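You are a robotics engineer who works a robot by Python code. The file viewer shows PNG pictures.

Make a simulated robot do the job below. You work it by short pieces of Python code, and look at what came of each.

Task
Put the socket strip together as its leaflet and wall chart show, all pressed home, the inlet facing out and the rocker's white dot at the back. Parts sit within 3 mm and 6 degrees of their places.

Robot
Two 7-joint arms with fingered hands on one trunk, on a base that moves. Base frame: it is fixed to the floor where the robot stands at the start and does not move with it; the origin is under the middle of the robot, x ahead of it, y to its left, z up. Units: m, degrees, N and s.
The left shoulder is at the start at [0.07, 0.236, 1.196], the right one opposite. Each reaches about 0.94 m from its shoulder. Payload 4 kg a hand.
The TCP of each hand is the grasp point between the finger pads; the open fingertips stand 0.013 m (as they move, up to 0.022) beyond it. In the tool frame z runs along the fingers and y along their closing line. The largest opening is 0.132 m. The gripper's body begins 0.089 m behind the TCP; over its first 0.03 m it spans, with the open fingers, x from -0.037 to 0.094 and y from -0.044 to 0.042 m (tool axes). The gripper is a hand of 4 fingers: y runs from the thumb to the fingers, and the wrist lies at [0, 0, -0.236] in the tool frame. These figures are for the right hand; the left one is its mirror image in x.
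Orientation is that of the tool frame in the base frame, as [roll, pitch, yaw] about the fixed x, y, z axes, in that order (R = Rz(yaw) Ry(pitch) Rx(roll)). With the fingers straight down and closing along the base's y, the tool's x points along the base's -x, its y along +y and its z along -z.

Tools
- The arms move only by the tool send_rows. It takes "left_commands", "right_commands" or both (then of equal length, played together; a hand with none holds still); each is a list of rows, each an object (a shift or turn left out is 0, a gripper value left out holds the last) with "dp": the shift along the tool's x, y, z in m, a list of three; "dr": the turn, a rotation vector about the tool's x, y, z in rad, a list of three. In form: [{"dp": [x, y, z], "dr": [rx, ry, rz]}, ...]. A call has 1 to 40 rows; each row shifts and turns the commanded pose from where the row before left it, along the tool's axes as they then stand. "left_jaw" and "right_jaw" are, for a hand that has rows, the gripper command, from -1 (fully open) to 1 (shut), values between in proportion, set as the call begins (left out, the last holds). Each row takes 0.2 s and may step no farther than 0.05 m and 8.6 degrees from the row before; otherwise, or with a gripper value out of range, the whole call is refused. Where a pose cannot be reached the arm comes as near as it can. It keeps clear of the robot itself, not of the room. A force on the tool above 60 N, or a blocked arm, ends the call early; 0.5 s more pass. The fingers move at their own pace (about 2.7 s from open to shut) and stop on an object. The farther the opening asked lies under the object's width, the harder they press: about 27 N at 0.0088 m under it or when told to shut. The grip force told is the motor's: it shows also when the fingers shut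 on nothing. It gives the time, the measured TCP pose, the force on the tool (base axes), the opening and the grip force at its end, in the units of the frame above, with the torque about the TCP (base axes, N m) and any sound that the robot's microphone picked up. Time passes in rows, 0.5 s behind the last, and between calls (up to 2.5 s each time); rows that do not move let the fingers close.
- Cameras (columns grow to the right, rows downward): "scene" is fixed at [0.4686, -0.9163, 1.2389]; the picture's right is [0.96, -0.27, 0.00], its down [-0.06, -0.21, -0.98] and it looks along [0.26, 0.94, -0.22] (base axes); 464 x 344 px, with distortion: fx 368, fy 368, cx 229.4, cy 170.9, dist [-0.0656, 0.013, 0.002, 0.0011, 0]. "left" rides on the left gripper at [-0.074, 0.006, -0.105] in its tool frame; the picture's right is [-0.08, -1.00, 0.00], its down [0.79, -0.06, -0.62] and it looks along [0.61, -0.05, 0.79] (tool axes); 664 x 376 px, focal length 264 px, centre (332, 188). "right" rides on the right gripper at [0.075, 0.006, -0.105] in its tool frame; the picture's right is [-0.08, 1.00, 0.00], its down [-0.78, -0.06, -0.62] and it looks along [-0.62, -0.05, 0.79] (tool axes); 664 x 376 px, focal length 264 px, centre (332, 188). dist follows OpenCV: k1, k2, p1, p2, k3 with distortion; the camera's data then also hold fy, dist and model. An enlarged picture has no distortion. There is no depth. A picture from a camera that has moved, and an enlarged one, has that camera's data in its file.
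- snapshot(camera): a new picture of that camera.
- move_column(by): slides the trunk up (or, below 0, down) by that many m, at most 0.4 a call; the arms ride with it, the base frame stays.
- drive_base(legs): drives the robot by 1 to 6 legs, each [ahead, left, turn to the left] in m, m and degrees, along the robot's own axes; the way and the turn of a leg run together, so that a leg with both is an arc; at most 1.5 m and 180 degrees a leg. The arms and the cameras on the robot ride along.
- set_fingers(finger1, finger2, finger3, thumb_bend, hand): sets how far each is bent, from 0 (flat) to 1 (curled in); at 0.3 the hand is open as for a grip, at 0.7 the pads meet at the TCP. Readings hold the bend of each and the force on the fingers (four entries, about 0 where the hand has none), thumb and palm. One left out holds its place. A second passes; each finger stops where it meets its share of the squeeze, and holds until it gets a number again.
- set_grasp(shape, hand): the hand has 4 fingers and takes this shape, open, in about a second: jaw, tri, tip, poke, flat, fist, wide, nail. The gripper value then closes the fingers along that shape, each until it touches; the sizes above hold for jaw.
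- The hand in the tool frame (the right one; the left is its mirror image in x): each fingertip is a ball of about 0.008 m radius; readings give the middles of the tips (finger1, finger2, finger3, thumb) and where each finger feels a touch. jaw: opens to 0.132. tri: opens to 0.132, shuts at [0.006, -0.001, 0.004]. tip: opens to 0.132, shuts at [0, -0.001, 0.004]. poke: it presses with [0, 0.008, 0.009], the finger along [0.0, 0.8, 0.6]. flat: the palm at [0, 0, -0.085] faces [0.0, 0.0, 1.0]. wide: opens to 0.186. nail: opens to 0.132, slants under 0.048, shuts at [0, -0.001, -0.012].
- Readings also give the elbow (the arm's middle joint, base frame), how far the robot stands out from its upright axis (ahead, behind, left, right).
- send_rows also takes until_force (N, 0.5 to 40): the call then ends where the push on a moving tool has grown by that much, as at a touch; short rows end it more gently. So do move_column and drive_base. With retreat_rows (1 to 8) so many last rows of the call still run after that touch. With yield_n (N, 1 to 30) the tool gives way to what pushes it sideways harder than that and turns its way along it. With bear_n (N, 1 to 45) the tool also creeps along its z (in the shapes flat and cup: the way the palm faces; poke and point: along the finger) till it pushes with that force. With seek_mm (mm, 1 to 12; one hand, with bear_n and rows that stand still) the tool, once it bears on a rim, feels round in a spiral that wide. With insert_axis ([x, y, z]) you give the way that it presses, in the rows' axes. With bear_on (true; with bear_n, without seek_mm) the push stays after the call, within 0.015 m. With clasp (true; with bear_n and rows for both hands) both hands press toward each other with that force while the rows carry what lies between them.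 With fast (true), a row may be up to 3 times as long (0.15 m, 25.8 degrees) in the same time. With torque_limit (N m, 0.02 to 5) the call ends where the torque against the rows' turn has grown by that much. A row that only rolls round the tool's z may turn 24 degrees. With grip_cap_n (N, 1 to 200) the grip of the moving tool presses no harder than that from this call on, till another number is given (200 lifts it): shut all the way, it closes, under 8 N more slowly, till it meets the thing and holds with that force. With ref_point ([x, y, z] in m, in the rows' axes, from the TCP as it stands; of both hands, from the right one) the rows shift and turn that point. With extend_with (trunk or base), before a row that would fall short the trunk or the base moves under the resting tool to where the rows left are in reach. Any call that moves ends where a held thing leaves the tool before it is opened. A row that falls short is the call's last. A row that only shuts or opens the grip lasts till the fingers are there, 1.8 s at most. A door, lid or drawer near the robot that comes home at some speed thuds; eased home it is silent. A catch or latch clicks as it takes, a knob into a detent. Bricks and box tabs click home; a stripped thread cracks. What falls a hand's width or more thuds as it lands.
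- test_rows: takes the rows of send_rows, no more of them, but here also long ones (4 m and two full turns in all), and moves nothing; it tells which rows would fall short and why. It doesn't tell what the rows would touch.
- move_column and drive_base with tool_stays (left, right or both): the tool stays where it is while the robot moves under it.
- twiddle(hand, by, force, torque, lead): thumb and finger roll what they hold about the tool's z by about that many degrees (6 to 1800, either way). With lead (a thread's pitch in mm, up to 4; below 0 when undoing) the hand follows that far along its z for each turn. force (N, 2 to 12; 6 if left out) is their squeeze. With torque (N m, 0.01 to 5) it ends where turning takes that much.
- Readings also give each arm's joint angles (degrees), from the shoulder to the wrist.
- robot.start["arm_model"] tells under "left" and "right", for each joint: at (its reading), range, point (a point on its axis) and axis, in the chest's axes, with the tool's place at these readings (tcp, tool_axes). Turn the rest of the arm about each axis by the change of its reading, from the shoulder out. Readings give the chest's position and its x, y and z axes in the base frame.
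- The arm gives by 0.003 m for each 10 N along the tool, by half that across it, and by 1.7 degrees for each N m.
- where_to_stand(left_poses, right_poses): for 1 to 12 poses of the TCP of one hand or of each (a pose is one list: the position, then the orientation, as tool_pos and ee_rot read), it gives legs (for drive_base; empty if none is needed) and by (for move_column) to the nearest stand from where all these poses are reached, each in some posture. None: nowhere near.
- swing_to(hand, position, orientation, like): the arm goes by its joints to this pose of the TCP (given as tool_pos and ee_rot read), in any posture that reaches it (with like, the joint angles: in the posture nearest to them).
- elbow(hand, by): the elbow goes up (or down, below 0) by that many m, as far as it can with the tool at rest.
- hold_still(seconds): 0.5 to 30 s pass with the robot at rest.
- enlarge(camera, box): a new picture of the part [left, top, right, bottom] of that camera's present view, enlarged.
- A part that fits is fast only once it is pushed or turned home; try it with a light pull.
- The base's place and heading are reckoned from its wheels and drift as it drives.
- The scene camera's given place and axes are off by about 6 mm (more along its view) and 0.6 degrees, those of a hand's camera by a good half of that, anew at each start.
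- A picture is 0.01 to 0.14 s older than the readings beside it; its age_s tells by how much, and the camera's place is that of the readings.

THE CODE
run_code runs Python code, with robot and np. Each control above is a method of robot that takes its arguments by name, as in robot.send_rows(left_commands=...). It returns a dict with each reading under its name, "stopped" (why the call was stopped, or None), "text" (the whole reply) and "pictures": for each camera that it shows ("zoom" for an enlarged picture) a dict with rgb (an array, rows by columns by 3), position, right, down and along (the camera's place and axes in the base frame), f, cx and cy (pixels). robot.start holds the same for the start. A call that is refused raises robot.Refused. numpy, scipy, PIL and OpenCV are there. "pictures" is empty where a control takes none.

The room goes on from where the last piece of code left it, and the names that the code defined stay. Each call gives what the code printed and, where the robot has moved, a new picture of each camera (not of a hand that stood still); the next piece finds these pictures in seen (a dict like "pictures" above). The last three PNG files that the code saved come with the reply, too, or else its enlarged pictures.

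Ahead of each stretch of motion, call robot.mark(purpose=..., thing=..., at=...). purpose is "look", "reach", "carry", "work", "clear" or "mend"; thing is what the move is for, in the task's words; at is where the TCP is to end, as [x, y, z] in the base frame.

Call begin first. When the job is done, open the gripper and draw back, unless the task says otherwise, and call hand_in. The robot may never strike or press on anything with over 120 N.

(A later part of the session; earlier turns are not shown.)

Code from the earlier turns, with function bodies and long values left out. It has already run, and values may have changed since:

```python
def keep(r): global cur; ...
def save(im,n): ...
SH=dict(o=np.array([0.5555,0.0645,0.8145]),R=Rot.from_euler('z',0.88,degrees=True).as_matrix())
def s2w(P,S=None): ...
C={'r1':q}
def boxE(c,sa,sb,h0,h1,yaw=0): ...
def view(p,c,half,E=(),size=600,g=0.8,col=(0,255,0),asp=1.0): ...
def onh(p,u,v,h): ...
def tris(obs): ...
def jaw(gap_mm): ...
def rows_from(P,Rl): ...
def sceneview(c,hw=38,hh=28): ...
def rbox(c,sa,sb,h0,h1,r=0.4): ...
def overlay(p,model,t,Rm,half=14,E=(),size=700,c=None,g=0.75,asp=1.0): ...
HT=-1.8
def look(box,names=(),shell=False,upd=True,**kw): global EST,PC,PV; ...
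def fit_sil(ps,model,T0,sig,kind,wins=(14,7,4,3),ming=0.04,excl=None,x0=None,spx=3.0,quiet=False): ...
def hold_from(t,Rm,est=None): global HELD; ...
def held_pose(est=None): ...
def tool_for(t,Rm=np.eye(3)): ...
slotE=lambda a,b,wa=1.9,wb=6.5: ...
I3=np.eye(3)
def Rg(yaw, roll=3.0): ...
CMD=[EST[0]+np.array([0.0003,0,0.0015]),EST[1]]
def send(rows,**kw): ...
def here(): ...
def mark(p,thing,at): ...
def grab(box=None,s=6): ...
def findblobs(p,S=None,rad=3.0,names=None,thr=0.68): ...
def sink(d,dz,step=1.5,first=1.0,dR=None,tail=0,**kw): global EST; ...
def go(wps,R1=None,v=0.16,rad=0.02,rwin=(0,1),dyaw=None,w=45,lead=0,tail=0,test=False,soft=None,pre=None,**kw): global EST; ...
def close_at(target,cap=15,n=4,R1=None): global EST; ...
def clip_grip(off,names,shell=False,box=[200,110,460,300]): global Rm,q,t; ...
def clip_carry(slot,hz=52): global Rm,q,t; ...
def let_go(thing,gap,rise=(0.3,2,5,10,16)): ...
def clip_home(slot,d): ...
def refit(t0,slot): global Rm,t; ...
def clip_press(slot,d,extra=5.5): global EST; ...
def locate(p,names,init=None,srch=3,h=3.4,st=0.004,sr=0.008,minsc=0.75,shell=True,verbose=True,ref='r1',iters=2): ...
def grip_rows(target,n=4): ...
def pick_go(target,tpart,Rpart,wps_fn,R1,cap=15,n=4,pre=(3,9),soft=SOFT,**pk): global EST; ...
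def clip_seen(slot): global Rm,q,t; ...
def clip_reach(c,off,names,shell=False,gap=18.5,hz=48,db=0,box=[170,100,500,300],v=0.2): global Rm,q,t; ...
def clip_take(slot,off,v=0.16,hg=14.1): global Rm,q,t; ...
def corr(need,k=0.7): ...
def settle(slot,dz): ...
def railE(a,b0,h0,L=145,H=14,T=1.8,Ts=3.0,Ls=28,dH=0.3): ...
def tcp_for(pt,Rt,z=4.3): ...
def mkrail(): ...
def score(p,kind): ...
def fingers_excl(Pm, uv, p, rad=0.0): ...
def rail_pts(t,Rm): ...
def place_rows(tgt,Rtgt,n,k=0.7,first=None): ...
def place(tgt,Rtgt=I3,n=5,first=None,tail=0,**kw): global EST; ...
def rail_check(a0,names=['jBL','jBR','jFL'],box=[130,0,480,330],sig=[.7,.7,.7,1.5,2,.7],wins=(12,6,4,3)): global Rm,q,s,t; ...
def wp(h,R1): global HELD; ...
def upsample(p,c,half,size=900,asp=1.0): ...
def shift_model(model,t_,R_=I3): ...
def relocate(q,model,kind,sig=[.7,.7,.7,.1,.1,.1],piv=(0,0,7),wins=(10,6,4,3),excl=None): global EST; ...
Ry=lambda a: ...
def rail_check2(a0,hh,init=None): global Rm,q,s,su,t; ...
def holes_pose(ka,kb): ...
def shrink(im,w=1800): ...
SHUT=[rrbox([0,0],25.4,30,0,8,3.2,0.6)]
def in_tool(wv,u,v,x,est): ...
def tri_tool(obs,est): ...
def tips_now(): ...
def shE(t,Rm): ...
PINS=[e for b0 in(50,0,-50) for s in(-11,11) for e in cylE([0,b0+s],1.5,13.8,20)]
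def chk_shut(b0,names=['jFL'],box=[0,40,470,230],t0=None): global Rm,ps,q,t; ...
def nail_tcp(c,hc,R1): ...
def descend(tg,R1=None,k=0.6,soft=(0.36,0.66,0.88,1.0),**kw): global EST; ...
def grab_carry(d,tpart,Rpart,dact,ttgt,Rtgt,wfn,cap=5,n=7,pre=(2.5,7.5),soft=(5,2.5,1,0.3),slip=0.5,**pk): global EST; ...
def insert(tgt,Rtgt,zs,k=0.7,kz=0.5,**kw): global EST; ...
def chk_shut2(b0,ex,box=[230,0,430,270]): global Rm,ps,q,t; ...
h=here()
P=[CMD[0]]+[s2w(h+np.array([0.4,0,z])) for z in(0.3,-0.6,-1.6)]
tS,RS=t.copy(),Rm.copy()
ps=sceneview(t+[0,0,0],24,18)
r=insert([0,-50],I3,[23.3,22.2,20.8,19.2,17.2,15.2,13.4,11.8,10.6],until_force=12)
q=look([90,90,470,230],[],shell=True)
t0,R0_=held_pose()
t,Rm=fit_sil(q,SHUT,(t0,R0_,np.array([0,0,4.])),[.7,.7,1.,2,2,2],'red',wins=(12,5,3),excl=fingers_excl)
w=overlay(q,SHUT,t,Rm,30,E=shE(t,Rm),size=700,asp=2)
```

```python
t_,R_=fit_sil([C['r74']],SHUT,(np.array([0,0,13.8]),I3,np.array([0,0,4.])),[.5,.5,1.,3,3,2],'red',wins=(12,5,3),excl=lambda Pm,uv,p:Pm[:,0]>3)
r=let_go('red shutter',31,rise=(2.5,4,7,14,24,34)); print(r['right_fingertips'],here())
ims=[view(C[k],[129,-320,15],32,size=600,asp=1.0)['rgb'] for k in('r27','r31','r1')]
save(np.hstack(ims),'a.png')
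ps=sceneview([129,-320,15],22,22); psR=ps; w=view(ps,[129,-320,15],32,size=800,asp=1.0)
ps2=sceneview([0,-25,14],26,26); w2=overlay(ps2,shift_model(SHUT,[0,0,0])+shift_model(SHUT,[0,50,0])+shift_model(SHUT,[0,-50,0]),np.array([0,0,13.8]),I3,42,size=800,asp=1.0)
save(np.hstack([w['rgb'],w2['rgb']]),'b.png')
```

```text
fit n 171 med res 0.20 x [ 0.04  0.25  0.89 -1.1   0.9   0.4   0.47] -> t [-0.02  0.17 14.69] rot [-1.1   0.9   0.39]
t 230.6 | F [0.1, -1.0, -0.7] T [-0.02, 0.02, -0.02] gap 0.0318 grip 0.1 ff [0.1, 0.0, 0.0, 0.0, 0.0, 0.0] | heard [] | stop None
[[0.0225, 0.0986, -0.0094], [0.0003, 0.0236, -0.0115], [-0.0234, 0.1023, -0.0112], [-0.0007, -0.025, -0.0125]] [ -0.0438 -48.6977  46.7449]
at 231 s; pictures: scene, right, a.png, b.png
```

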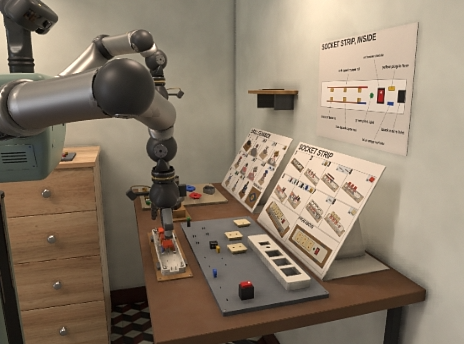

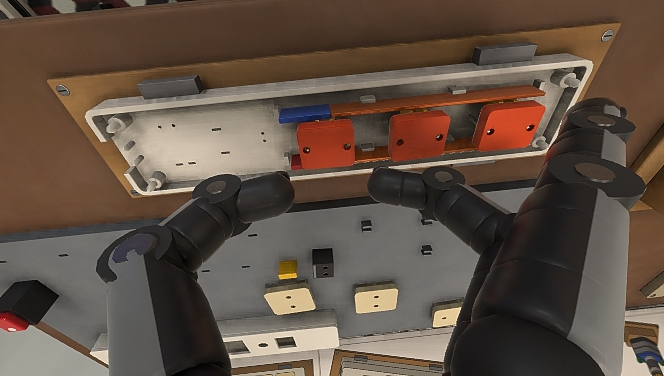

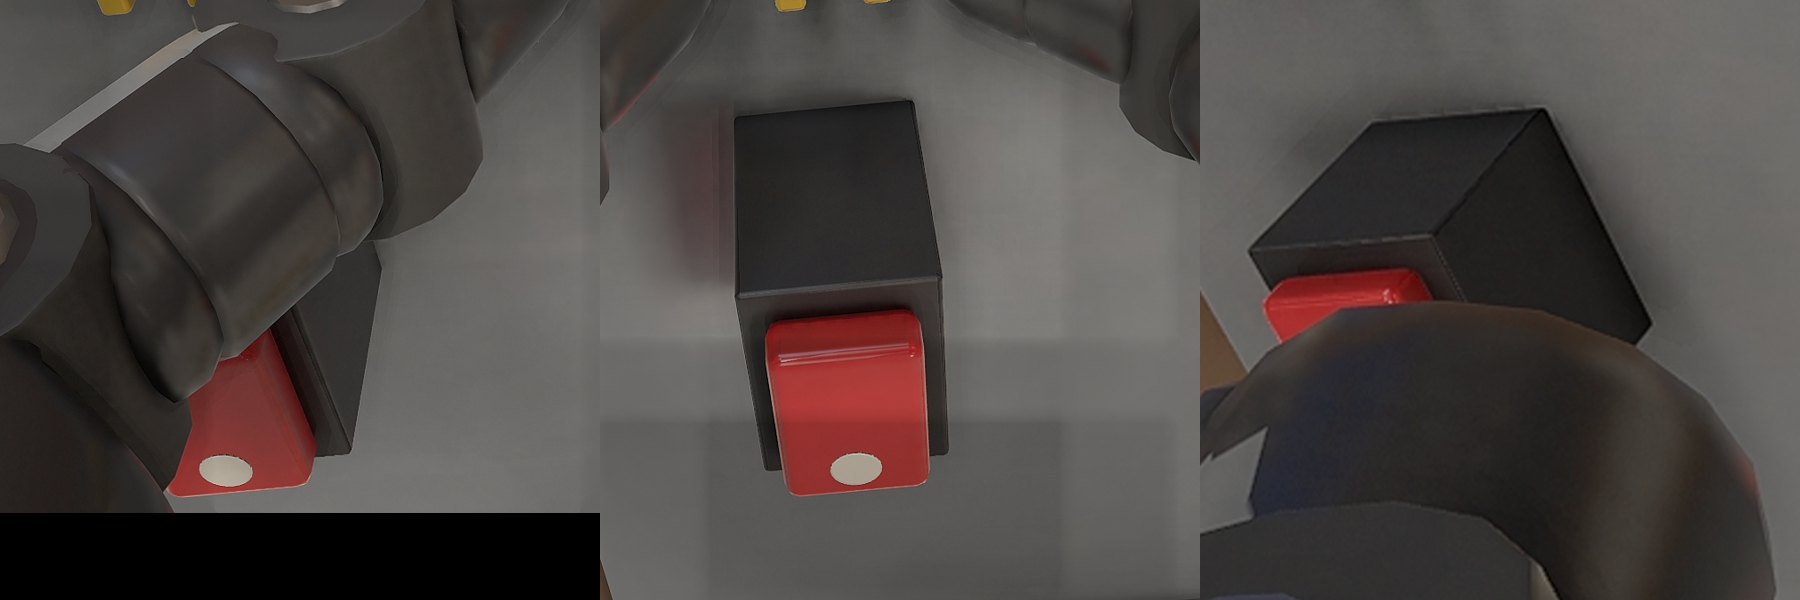

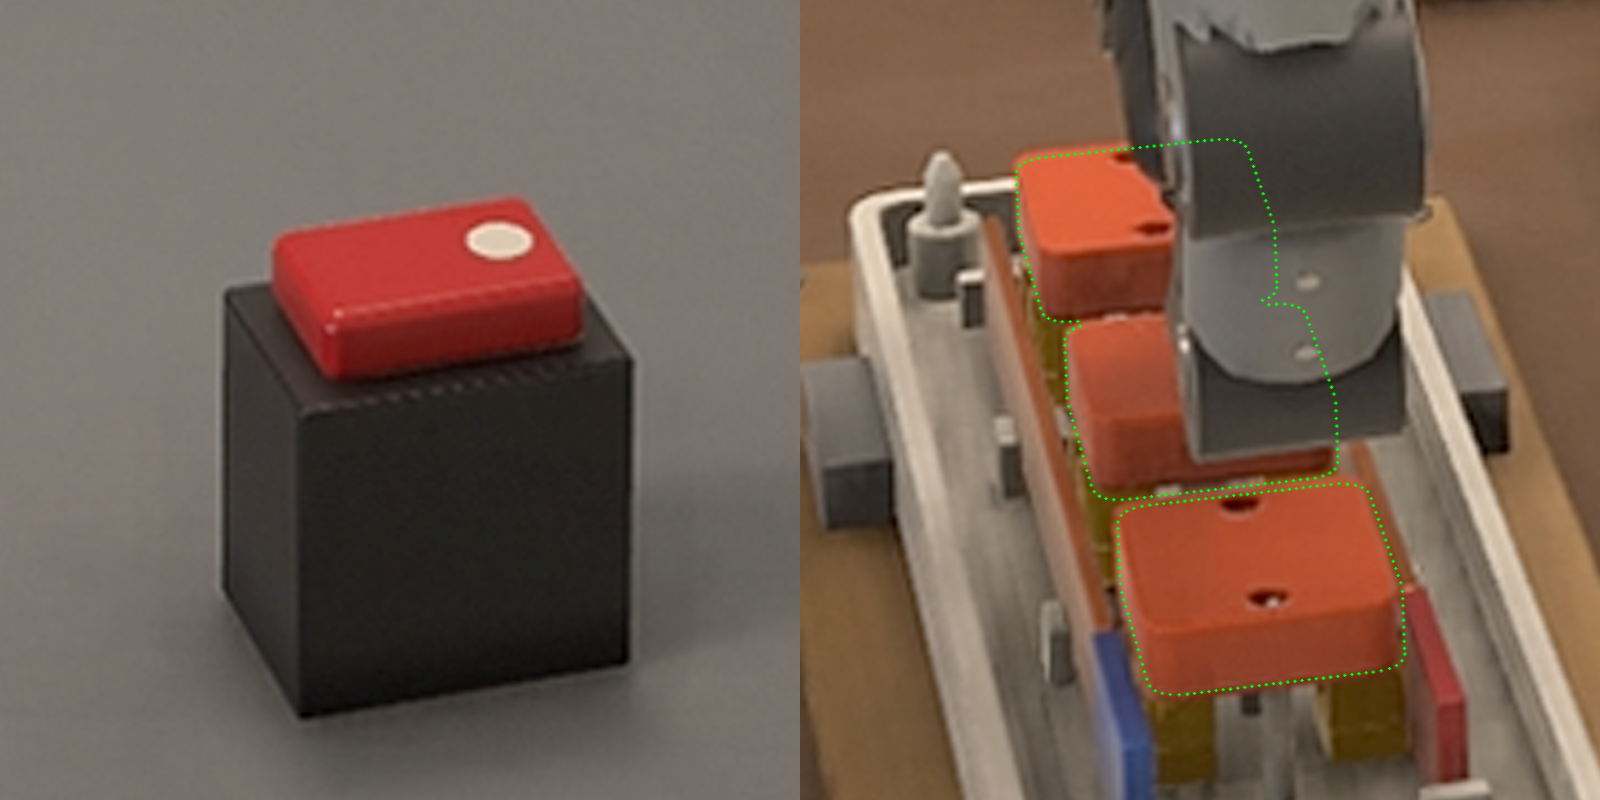

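```python
q=look([40,20,620,200],['jFR','jFL'],shell=True)
res=[]
for b0 in(-50,0,50):
    res.append(fit_sil([q],SHUT,(np.array([0,b0,13.8]),I3,np.array([0,0,4.])),[.25,.25,1.,3,3,2],'red',wins=(8,5,3),excl=lambda Pm,uv,p:(Pm[:,0]>11)))
w=view(q,[0,0,14],26,size=560,asp=3.3,g=0.7); w2=view(q,[0,0,14],26,size=560,asp=3.3,g=0.7,E=[e for b0 in(-50,0,50) for e in shE(np.array([0,b0,13.8]),I3)+boxE([0,b0],25.4,30,13.8,21.8)],col=(0,255,255))
save(np.vstack([w['rgb'],w2['rgb']]),'a.png')
pl=robot.snapshot(camera='left')['pictures']['left']; save(np.asarray(pl['rgb']),'b.png')
```

```text
loc ['pB', 'pF', 'rB', 'rF', 'f1', 'f2', 'v1', 'v2', 'jFR', 'jFL'] dx [ 0.15 -1.17  0.37] [-0.01  0.01  0.03] res px [0.1 0.1 0.5 0.3 0.1 0.3 0.1 0.1 0.1 0. ]
r76 tool(shell) [ -1.08 -49.94  45.99] tilt a,b / yaw [  -4.1     0.98 -179.97]
   off [-4.5   0.02  1.11]
 fit n 188 med res 0.29 x [-0.03 -0.38  0.13  3.01  0.23  0.68  1.35] -> t [ -0.04 -50.17  13.93] rot [3.01 0.21 0.69]
 fit n 195 med res 0.25 x [-0.04  0.18  0.86 -0.94  2.01  0.47 -0.01] -> t [-0.18  0.11 14.66] rot [-0.94  2.01  0.45]
 fit n 201 med res 0.25 x [-0.27  0.23  0.84  0.95  1.09  0.32  0.2 ] -> t [-0.35 50.3  14.65] rot [0.95 1.09 0.33]
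at 231 s; pictures: a.png, b.png
```

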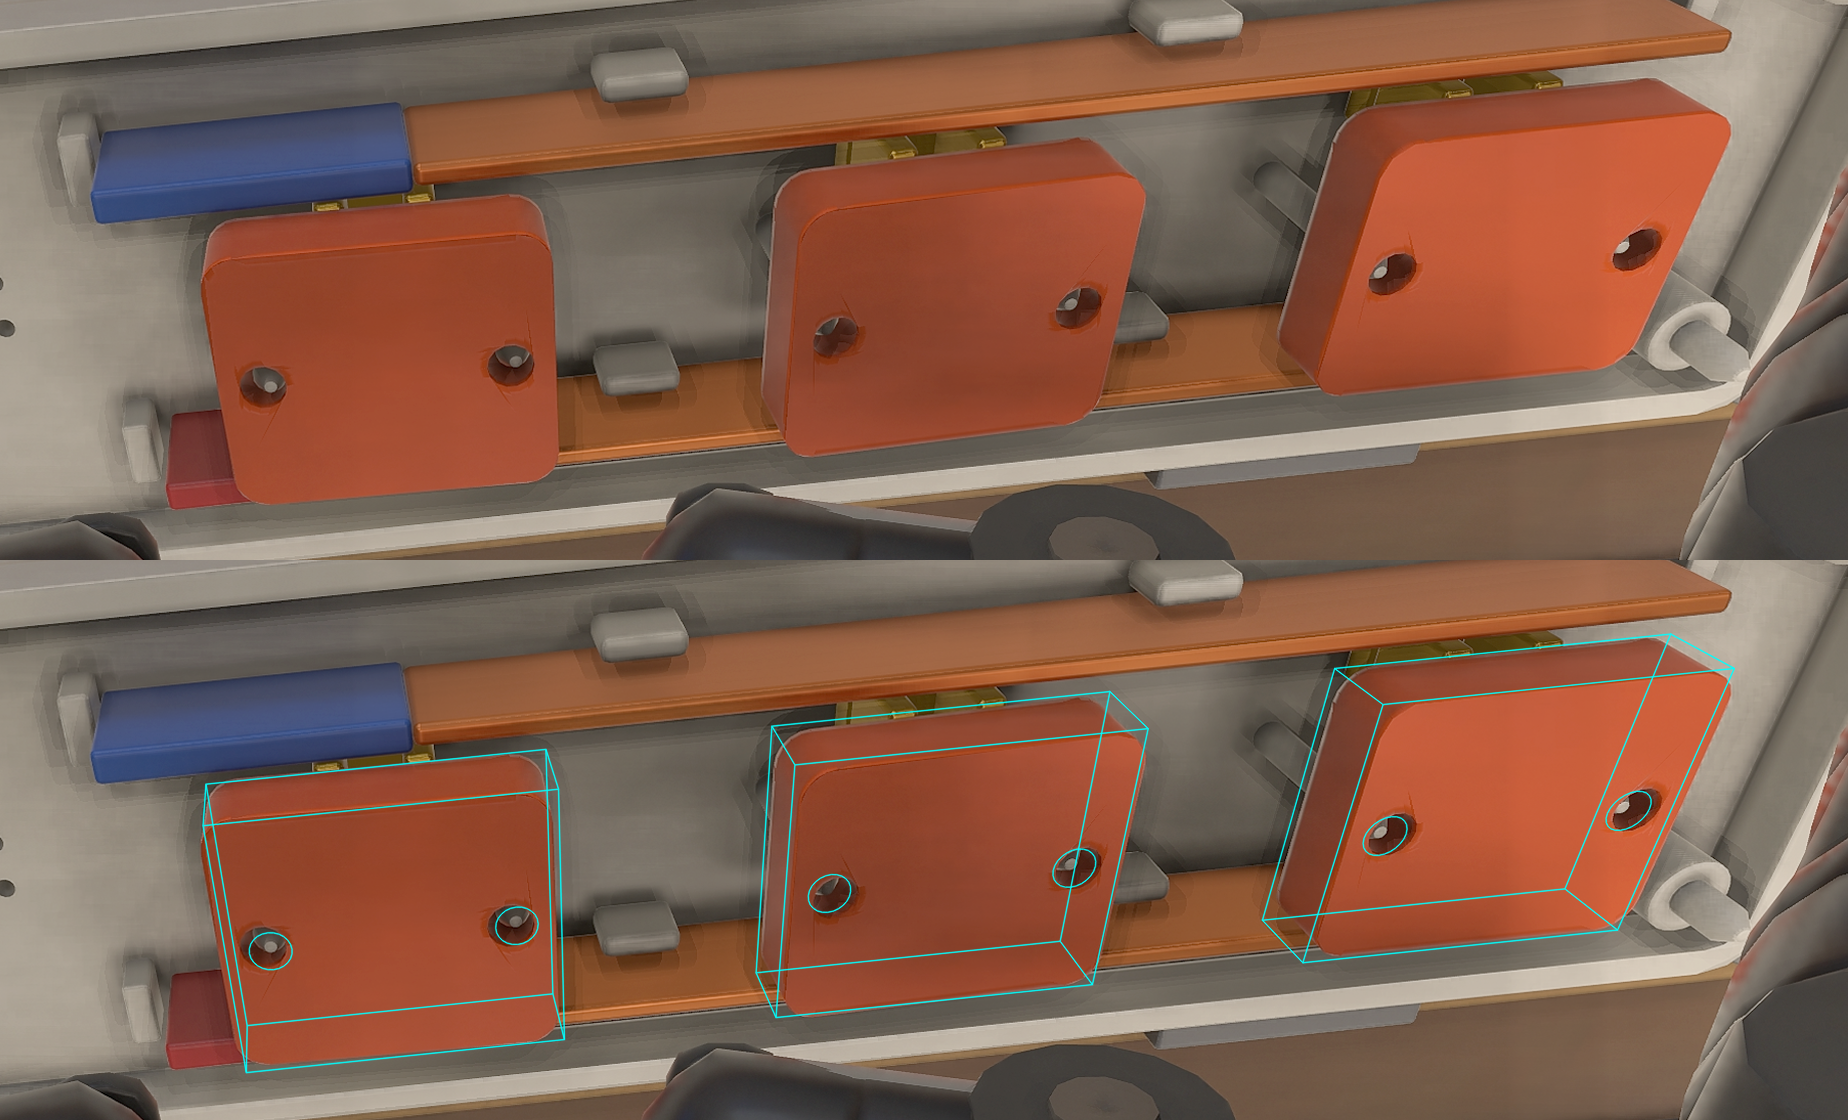

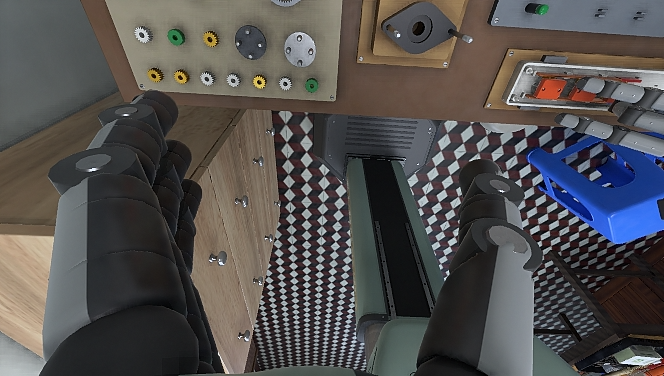

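```python
w31=view(C['r31'],[129,-320,15],32,size=600); w1=view(C['r1'],[129,-320,15],32,size=600); ws_=view(psR,[129,-320,15],32,size=800)
print('top -a -b',tris([(w31,136,296),(ws_,302,412)]), tris([(w31,136,296),(w1,50,248)]))
print('top -a +b',tris([(w31,341,276),(ws_,224,293)]), tris([(w31,341,276),(w1,237,235)]))
print('top +a -b',tris([(w31,164,470),(ws_,634,360)]))
print('bot -a -b',tris([(w31,135,117),(ws_,300,717)]), onh(w31,135,117,HT))
print('bot -a +b',tris([(w31,313,100),(ws_,223,590)]), onh(w31,313,100,HT), tris([(w31,313,100),(w1,345,108)]))
print('bot +a +b',onh(w1,451,324,HT))
print('dot',tris([(w31,256,468),(ws_,499,241)]))
for h in(23.2,24.2,25.2): print(h,[onh(w31,*x,h)[:2].round(1) for x in((136,296),(341,276),(164,470),(348,453))])
```

```text
top -a -b (array([ 115.29, -336.  ,   25.07]), np.float64(0.23)) (array([ 115.46, -335.97,   24.55]), np.float64(0.36))
top -a +b (array([ 115.34, -316.43,   24.72]), np.float64(0.1)) (array([ 115.88, -316.33,   24.17]), np.float64(0.17))
top +a -b (array([ 142.71, -336.16,   25.07]), np.float64(0.3))
bot -a -b (array([ 115.31, -335.99,   -1.29]), np.float64(0.23)) [ 115.5878 -336.0468   -1.8   ]
bot -a +b (array([ 115.4 , -316.35,   -1.6 ]), np.float64(0.0)) [ 115.563  -316.3353   -1.8   ] (array([ 115.27, -316.36,   -1.46]), np.float64(0.01))
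bot +a +b [ 142.9772 -316.7244   -1.8   ]
dot (array([ 134.96, -326.26,   31.35]), np.float64(0.08))
23.2 [array([ 117.2, -336.2]), array([ 117. , -316.3]), array([ 145. , -336.4]), array([ 145.1, -316.3])]
24.2 [array([ 116.1, -336.1]), array([ 116. , -316.4]), array([ 143.7, -336.3]), array([ 143.7, -316.3])]
25.2 [array([ 115., -336.]), array([ 114.9, -316.5]), array([ 142.3, -336.2]), array([ 142.3, -316.4])]
at 231 s; pictures: none, as the robot has not moved
```

```python
ROCK=[rbox([0,0],27.6,19.6,0,26.4,0.4)]; ROCKR=[rbox([0,0],22,14.8,26.4,33,1.2)]
def rockE(t,Rm): return [(a@Rm.T+t,b@Rm.T+t) for a,b in boxE([0,0],27.6,19.6,0,26.4)]
tK=np.array([129.2,-326.2,HT]); R1=Rg(179.8,1.3)
tg=tcp_for([tK[0],tK[1]+0.8,18.5],R1,4.5); print(tg)
mark('reach','rocker',tg)
r=keep(robot.set_grasp(shape='tip',hand='right')); print(r['right_finger_gap'])
h=here()
r=go([h+[12,-30,8],[tg[0]-4,tg[1]+9,58],tg+[0,0,24],tg],R1,v=0.2,rad=0.03,right_jaw=jaw(31),grip_cap_n=25,rwin=(0,0.7),soft=(5,2,0.5))
print(r['right_fingertips'],r['right_bend'],r.get('right_touch'))
q=look([220,0,560,260],[],shell=['t4']); tips_now()
t,Rm=fit_sil(q,ROCK,(tK,I3,np.array([0,0,13.])),[1.5,1.5,.5,.1,.1,1],'dark',wins=(20,10,5,3),excl=lambda Pm,uv,p:fingers_excl(Pm,uv,p)|((Pm[:,0]>0)&(Pm[:,2]>20)))
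w=overlay(q,ROCK,t,Rm,34,E=rockE(t,Rm),size=800,asp=1.6); save(w['rgb'],'a.png'); print(here())
```

```text
[ 129.1996 -325.5021   22.9988]
0.1317
t 235.0 | F [0.4, 0.1, 0.6] T [-0.01, 0.0, -0.02] gap 0.0313 grip 0.0 ff [0.0, 0.0, 0.0, 0.0, 0.0, 0.0] | heard [] | stop None
rep tool(shell) [ 127.35 -326.13   22.02] tilt a,b / yaw [ -1.6   -0.3  179.92]
[[0.0228, 0.1027, -0.0124], [-0.0006, 0.0226, 0.0054], [-0.0239, 0.0999, -0.0095], [0.0002, -0.0248, 0.0033]] [0.01, 0.61, 0.03, 0.61] None
loc ['t4'] dx [-0.55 -0.31  0.05] [-0.01  0.02  0.01] res px [0.]
r77 tool(shell) [ 127.28 -326.87   21.5 ] tilt a,b / yaw [ -1.46  -0.33 179.78]
   off [-4.24 -0.71  1.76]
tips f1,f2,f3,th [ 105.  -224.4   36.6] [ 127.9 -304.1   16.7] [ 151.6 -227.3   33.4] [ 127.  -351.6   17.6]
 fit n 198 med res 0.30 x [ 0.05 -0.12  0.25 -0.02  0.01  0.01  2.69] -> t [ 129.25 -326.32   -1.55] rot [-0.02  0.01  0.01]
[ 129.1996 -325.5021   22.9988]
at 235 s; pictures: scene, right, a.png
```

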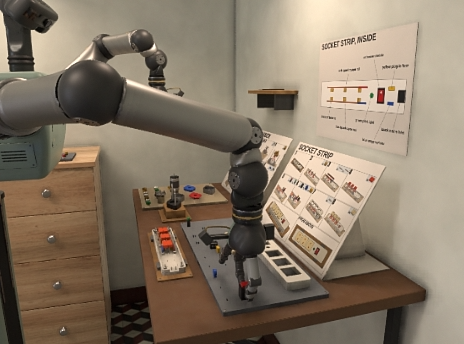

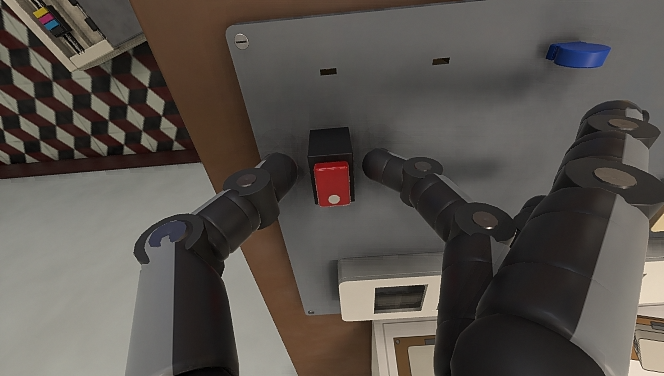

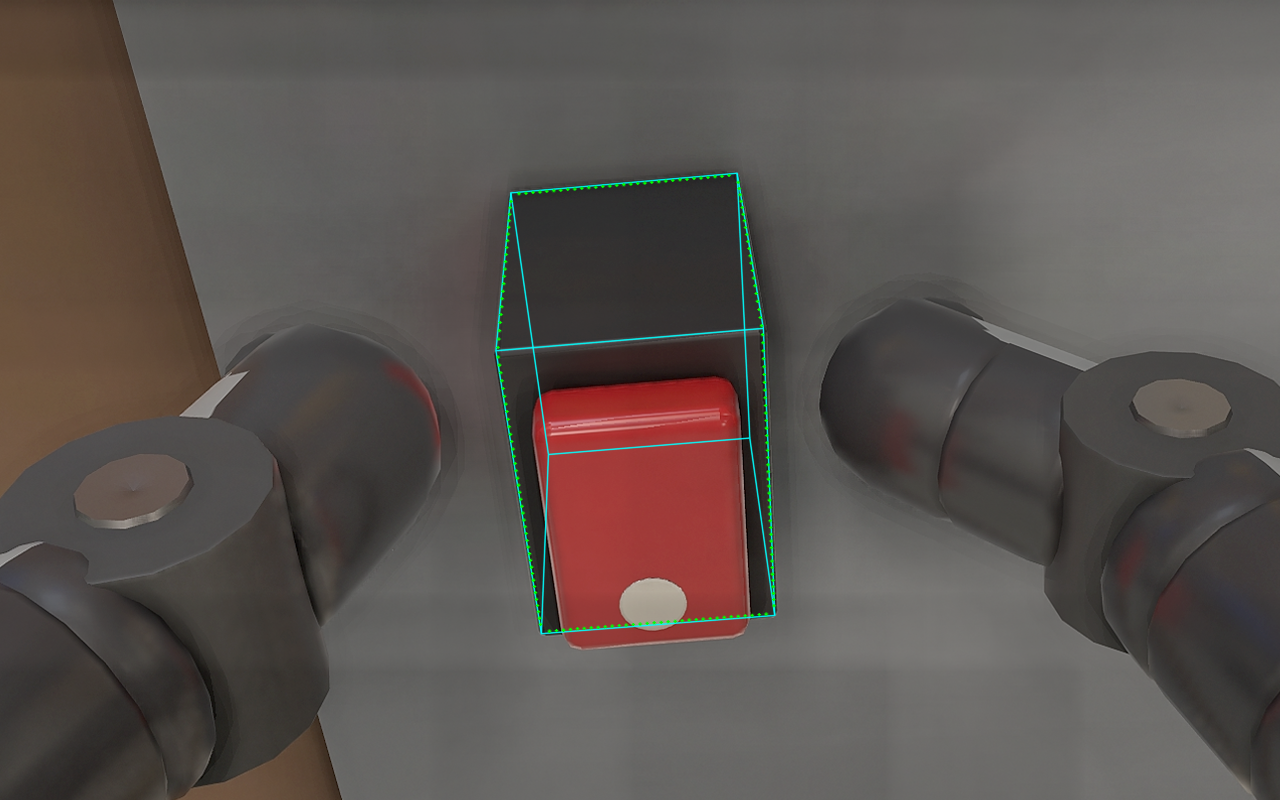

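```python
CMD[0]=CMD[0]-SH['R']@np.array([1.2,1.2,0.5])/1000
tK,RK=t.copy(),Rm.copy()
mark('carry','rocker',[0,-114,23])
r=grab_carry([1.7,0.6,0],tK,RK,[1.9,0.7,0.2],[0,-114,9.0],I3,lambda h,g:[h+[-2,3,36],g+[6,-10,26]],cap=20,n=4,pre=(3,9),slip=0,v=0.18,rad=0.025,rwin=(0.1,0.8),w=45)
q=look([90,40,470,260],['jFR','jBR'],shell=True); tips_now()
exK=lambda Pm,uv,p:fingers_excl(Pm,uv,p)|((Pm[:,0]>0)&(Pm[:,2]>20))
t0,R0_=held_pose(); t,Rm=fit_sil(q,ROCK,(t0,R0_,np.array([0,0,19.])),[1,1,.7,2,2,2],'dark',wins=(20,10,5,3),excl=exK)
def tabE(t,Rm,cs,wa,wb,L): return [(a@Rm.T+t,b@Rm.T+t) for c_ in cs for a,b in boxE(c_,wa,wb,-L,0)]
SLK=slotE(8,-114,1.7,5.4)+slotE(-8,-114,1.7,5.4)
w=overlay(q,ROCK,t,Rm,34,E=rockE(t,Rm)+SLK+tabE(t,Rm,[(8,0),(-8,0)],1.0,4.8,6),size=800,asp=1.6); save(w['rgb'],'a.png'); print(here())
ps=sceneview(t+[0,0,4],20,20); w=view(ps,t+[0,0,4],28,size=700,E=rockE(t,Rm)+SLK+tabE(t,Rm,[(8,0),(-8,0)],1.0,4.8,6)); w2=view(ps,t+[0,0,4],28,size=700); save(np.hstack([w['rgb'],w2['rgb']]),'b.png')
```

```text
held in tool [-0.2  -0.74 23.23] [-1.47 -0.32  0.25]
22 rows; goal [  -0.07 -113.86   32.24]
t 239.4 | F [0.0, -0.4, -0.1] T [0.01, 0.0, -0.02] gap 0.0161 grip 19.9 ff [0.0, 17.9, 0.1, 0.0, 17.8, 0.0] | heard [] | stop None
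rep tool(shell) [  -1.1  -113.53   33.12] tilt a,b / yaw [ -1.9   -0.5  179.72]
  touch [None, [0.0001, 0.0098, 0.0046], None, [-0.0004, -0.0107, 0.0026]] [0.27, 0.66, 0.27, 0.65] [[0.0222, 0.0782, 0.003], [0.0004, 0.0152, 0.0043], [-0.0228, 0.0771, 0.004], [0.0002, -0.0166, 0.0039]]
loc ['pB', 'pF', 'v1', 'v2', 'jFR', 'jBR'] dx [ 0.61 -0.06  0.5 ] [-0.04  0.02 -0.  ] res px [0.1 0.1 0.1 0.1 0.  0.2]
r78 tool(shell) [  -0.61 -113.25   32.61] tilt a,b / yaw [ -1.88  -0.47 179.7 ]
   off [-3.74  0.44  1.56]
tips f1,f2,f3,th [-22.4 -34.9  32.4] [ -1.  -97.9  28.8] [ 22.6 -36.2  31. ] [  -0.9 -129.7   28.2]
 fit n 113 med res 0.17 x [ 0.63  0.69  0.6  -0.85 -1.33 -0.16  3.09] -> t [   0.48 -112.81    9.97] rot [-0.44 -1.19 -0.22]
[  -0.0709 -113.8585   32.2441]
at 239 s; pictures: scene, right, a.png, b.png
```

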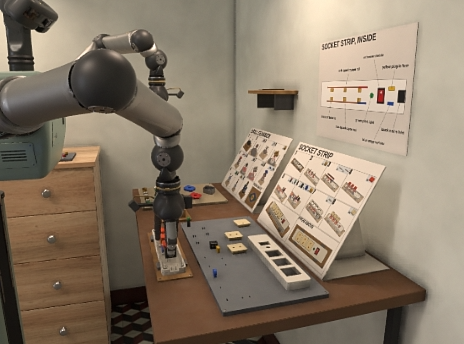

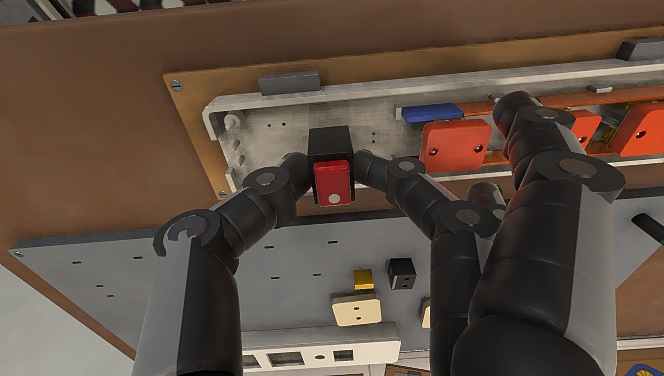

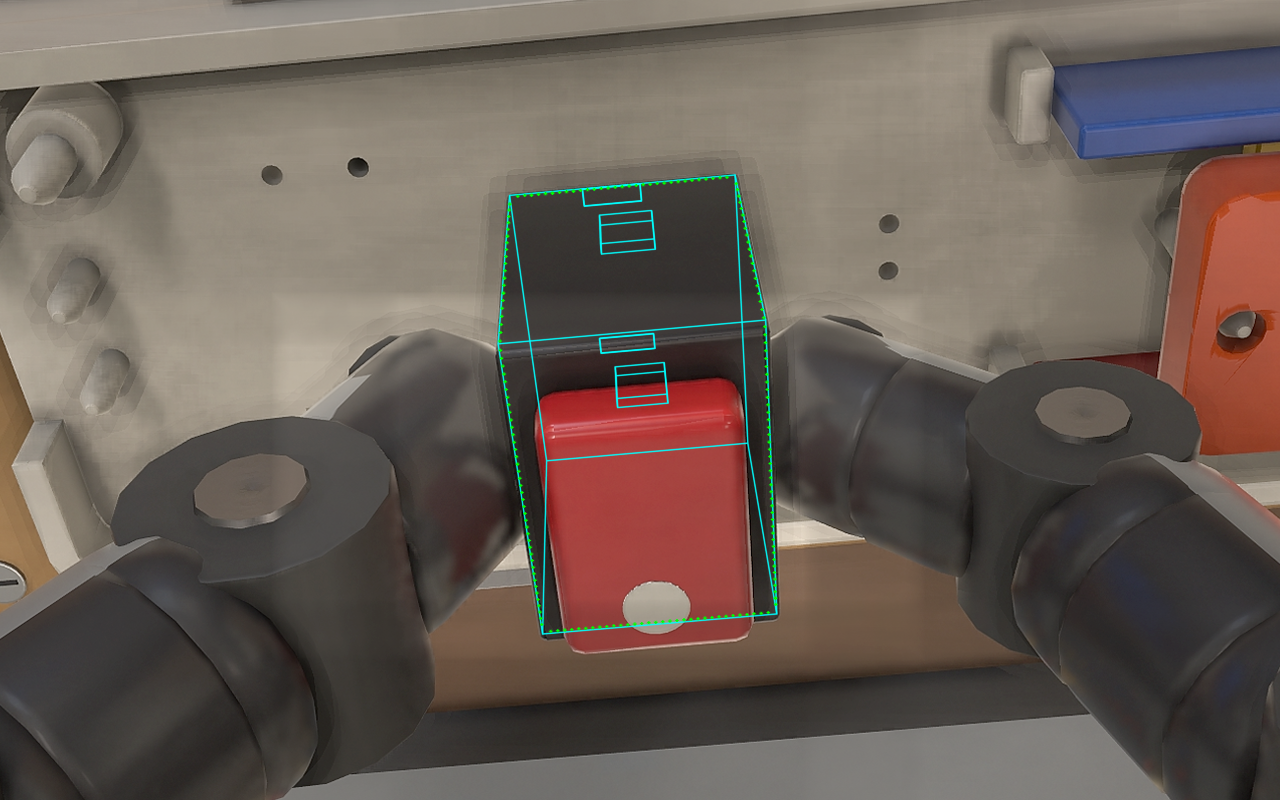

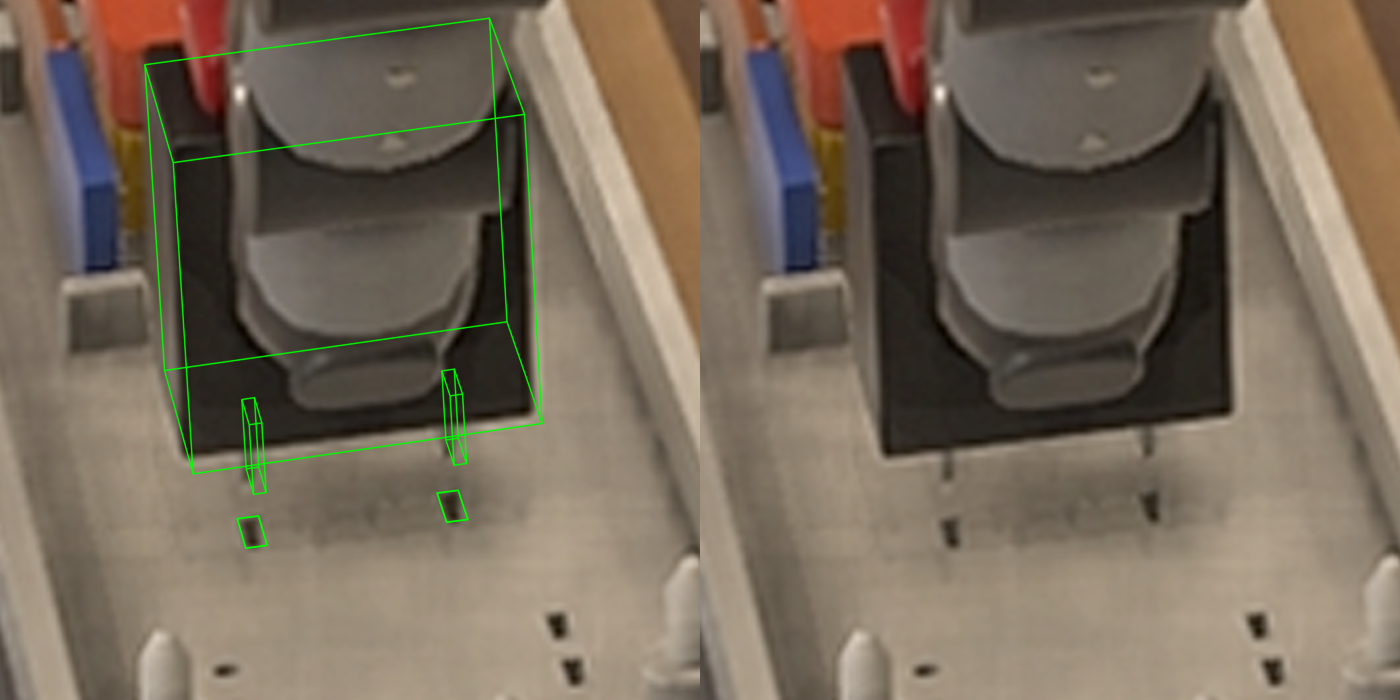

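```python
psu=upsample(ps,t+[0,0,8],28,size=700)
def exK2(Pm,uv,p):
    if p.get('cam')=='scene': return (Pm[:,2]>12)
    return fingers_excl(Pm,uv,p)|((Pm[:,0]>0)&(Pm[:,2]>20)&(np.abs(Pm[:,1])<8.3))
t,Rm=fit_sil([q,psu],ROCK,(t0+[0,0,1],R0_,np.array([0,0,19.])),[1,1,1.5,2,2,2],'dark',wins=(20,10,5,3),excl=exK2)
Et=tabE(t,Rm,[(8,0),(-8,0)],0.8,4.6,6)
w=overlay(q,ROCK,t,Rm,26,E=rockE(t,Rm),size=800,asp=1.0); w2=view(ps,t+[0,0,2],18,size=800,E=rockE(t,Rm)+SLK+Et); save(np.hstack([w['rgb'],w2['rgb']]),'a.png')
for s in(-8,8): print((Rm@np.array([s,0,-6.])+t).round(2))
```

```text
fit n 297 med res 0.35 x [ 0.24  0.73  0.87 -0.87  0.06 -0.14  1.86] -> t [  -0.37 -112.78   11.24] rot [-0.46  0.2  -0.2 ]
[  -8.39 -112.8     5.26]
[   7.61 -112.86    5.21]
at 239 s; pictures: a.png
```

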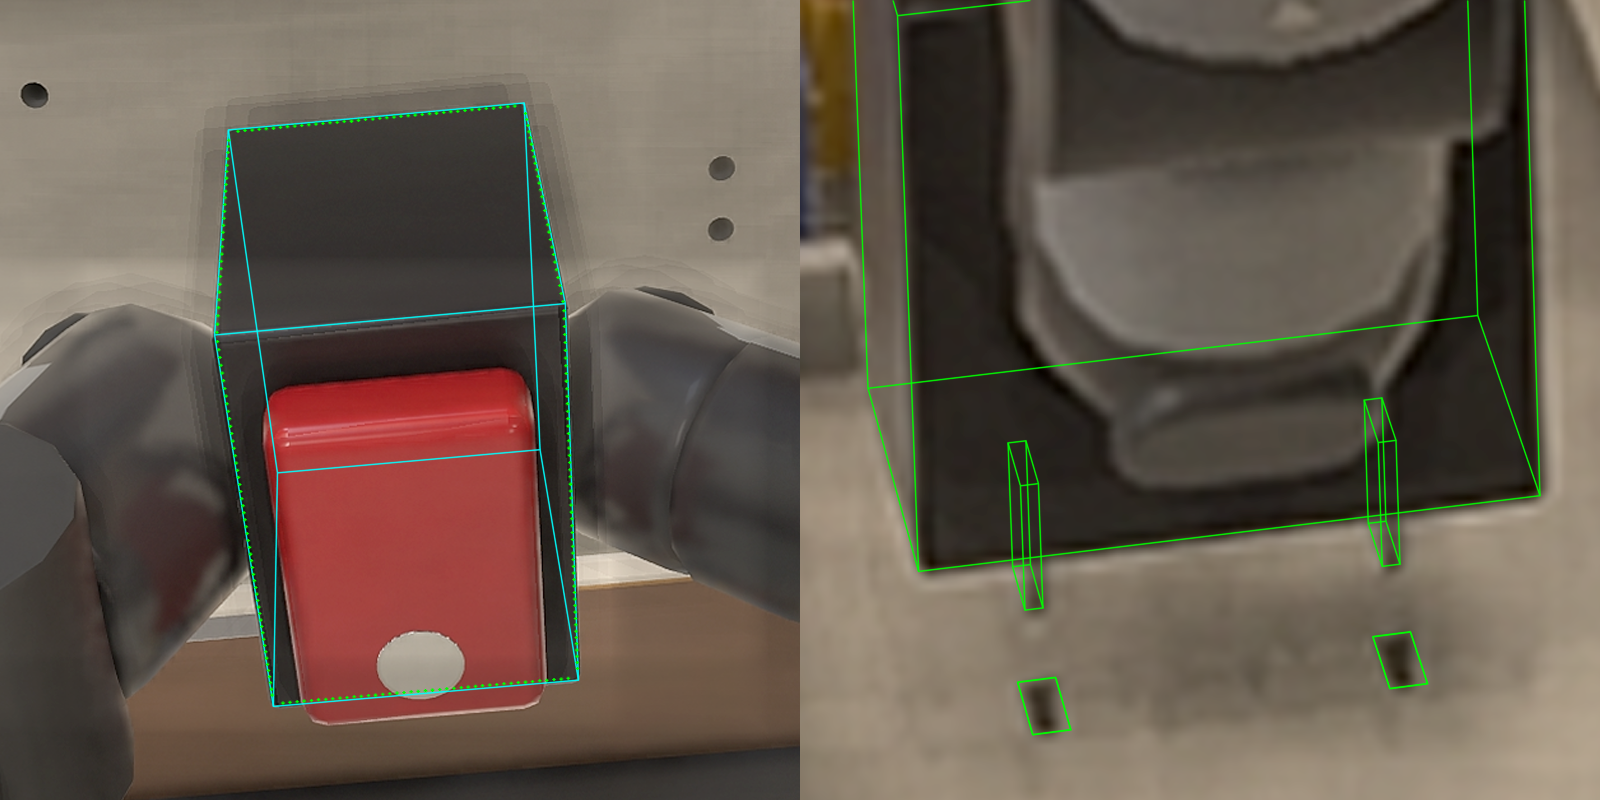

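```python
hold_from(t,Rm)
r=insert([0,-114],I3,[9.8,8.2,7.2,6.9],until_force=3)
def chk_rock():
    global q,t,Rm,ps
    q=look([230,90,430,220],[],shell=True)
    t0,R0_=held_pose(); ps=sceneview(t0+[0,0,6],17,17); psu=upsample(ps,t0+[0,0,8],28,size=700)
    t,Rm=fit_sil([q,psu],ROCK,(t0,R0_,np.array([0,0,19.])),[1,1,1.,1,1,1],'dark',wins=(12,5,3),excl=exK2)
    Et=tabE(t,Rm,[(8,0),(-8,0)],0.8,4.6,6)
    w=overlay(q,ROCK,t,Rm,26,E=rockE(t,Rm),size=600,asp=1.0); w2=view(ps,t+[0,0,2],18,size=600,E=rockE(t,Rm)+SLK+Et); w3=view(ps,t+[0,0,2],18,size=600); save(np.hstack([w['rgb'],w2['rgb'],w3['rgb']]),'a.png')
    for s in(-8,8): print((Rm@np.array([s,0,-6.])+t).round(2))
    print('cmd',here().round(2))
chk_rock()
```

```text
held in tool [-0.41 -0.23 21.37] [-2.34 -0.27  0.11]
  shift [-0.08 -0.97  0.18] from part h 11.24
t 240.4 | F [0.4, 0.4, 0.6] T [-0.03, 0.02, 0.0] gap 0.0161 grip 20.4 ff [0.0, 17.9, 0.0, 0.0, 18.1, 0.0] | heard [] | stop None
rep tool(shell) [   0.79 -115.09   27.46] tilt a,b / yaw [ -1.9   -0.4  179.72]
  part [   1.05 -114.61    6.08] [None, [0.0003, 0.0098, 0.0046], None, [0.0004, -0.0104, 0.0028]]
loc ['pB', 'pF', 'v1', 'v2'] dx [ 0.09 -0.82 -0.37] [-0.03 -0.01 -0.01] res px [0.  0.1 0.1 0. ]
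r79 tool(shell) [  -0.27 -115.09   28.12] tilt a,b / yaw [ -1.96  -0.45 179.77]
   off [-4.87  0.01  1.71]
 fit n 292 med res 0.43 x [ 0.01 -0.01  0.01 -0.15 -0.14 -0.1   1.7 ] -> t [   0.02 -114.66    6.75] rot [-0.53  0.05 -0.23]
[  -7.98 -114.68    0.76]
[   8.02 -114.75    0.74]
cmd [  -0.15 -114.83   28.09]
at 240 s; pictures: scene, right, a.png
```

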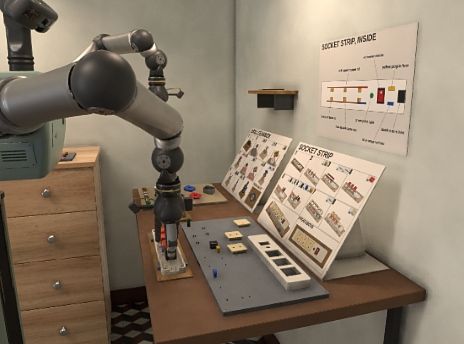

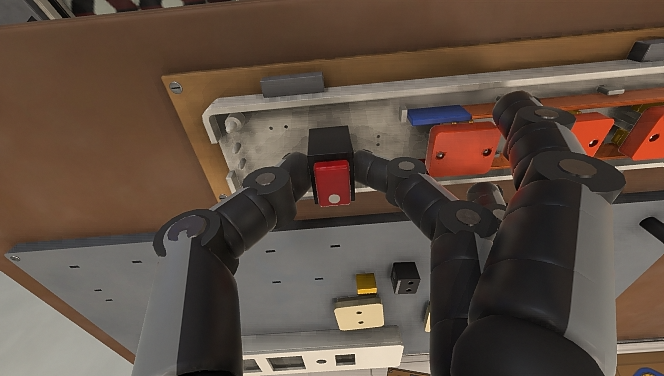

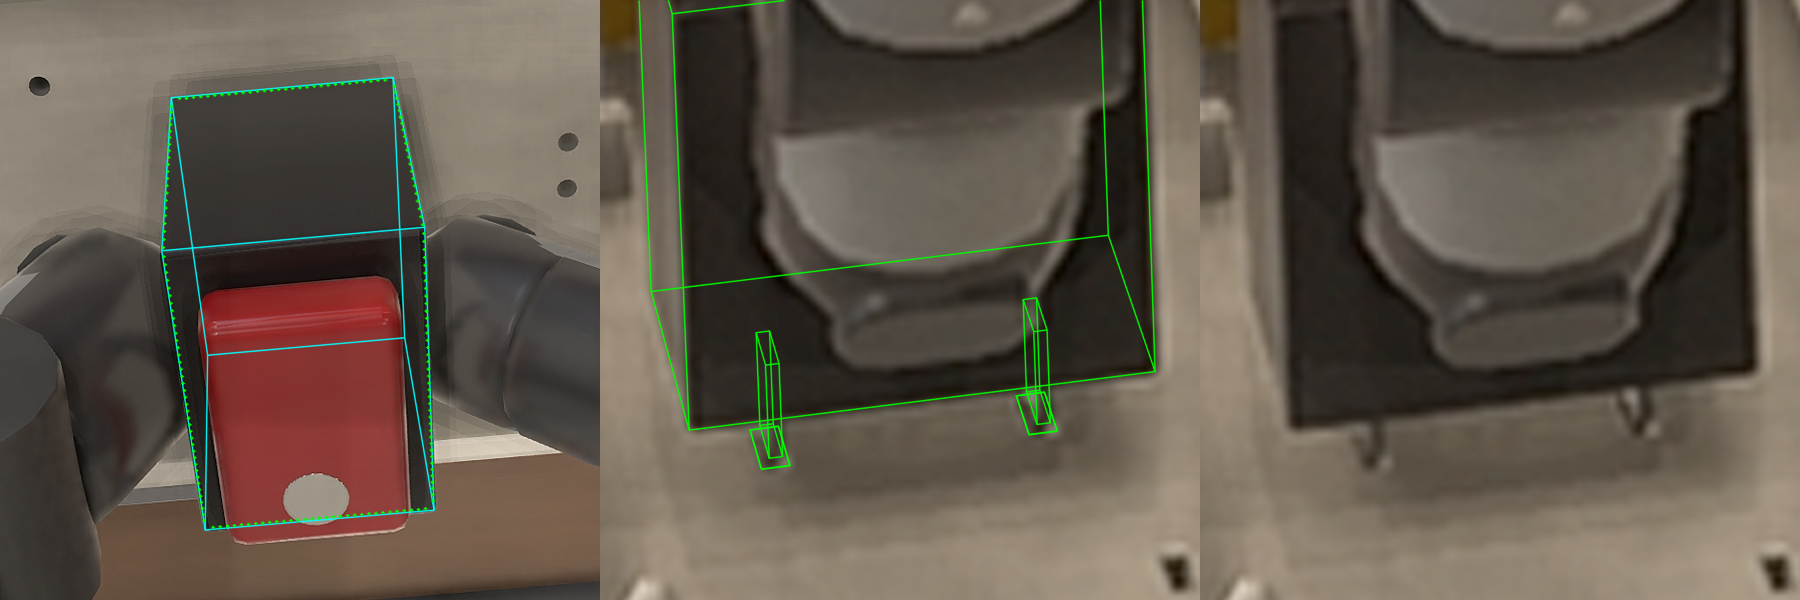

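```python
hold_from(t,Rm)
mark('work','rocker',tool_for(np.array([0,-114,0.]),I3)[0])
r=insert([0,-114],I3,[6.7,5.9,4.8,3.3,1.5,-0.3,-2.1,-3.9,-5.4],k=0.5,until_force=18)
print(r['right_fingertips'])
chk_rock()
```

```text
held in tool [-0.46 -0.29 21.37] [-2.49 -0.41  0.01]
  shift [-0.1   0.32  0.01] from part h 6.75
t 242.7 | F [-0.3, -2.2, 13.4] T [0.02, 0.0, -0.02] gap 0.0166 grip 19.9 ff [0.0, 20.6, 0.0, 0.0, 23.1, 0.0] | heard ['snap'] | stop None
rep tool(shell) [  -0.15 -114.06   21.16] tilt a,b / yaw [  -2.6    -0.2  -179.78]
  part [   0.23 -113.38   -0.2 ] [None, [0.0, 0.0115, 0.0039], None, [0.0003, -0.0091, 0.0028]]
[[0.0222, 0.0782, 0.003], [0.0004, 0.0152, 0.0043], [-0.0228, 0.0771, 0.004], [0.0002, -0.0166, 0.0039]]
loc ['pB', 'pF', 'v1', 'v2'] dx [-0.75 -0.12 -0.32] [-0.01  0.02  0.  ] res px [0.1 0.1 0.2 0.1]
r80 tool(shell) [  -0.34 -114.58   20.5 ] tilt a,b / yaw [  -2.66   -0.26 -179.74]
   off [-4.55 -0.92  2.  ]
 fit n 302 med res 0.39 x [-0.09  0.31  1.18 -0.56 -0.11 -0.21  1.57] -> t [  -0.03 -113.75    0.32] rot [-0.38 -0.26  0.04]
[  -8.01 -113.8    -5.71]
[   7.99 -113.78   -5.64]
cmd [  -0.25 -114.5    15.95]
at 243 s; pictures: scene, right, a.png
```

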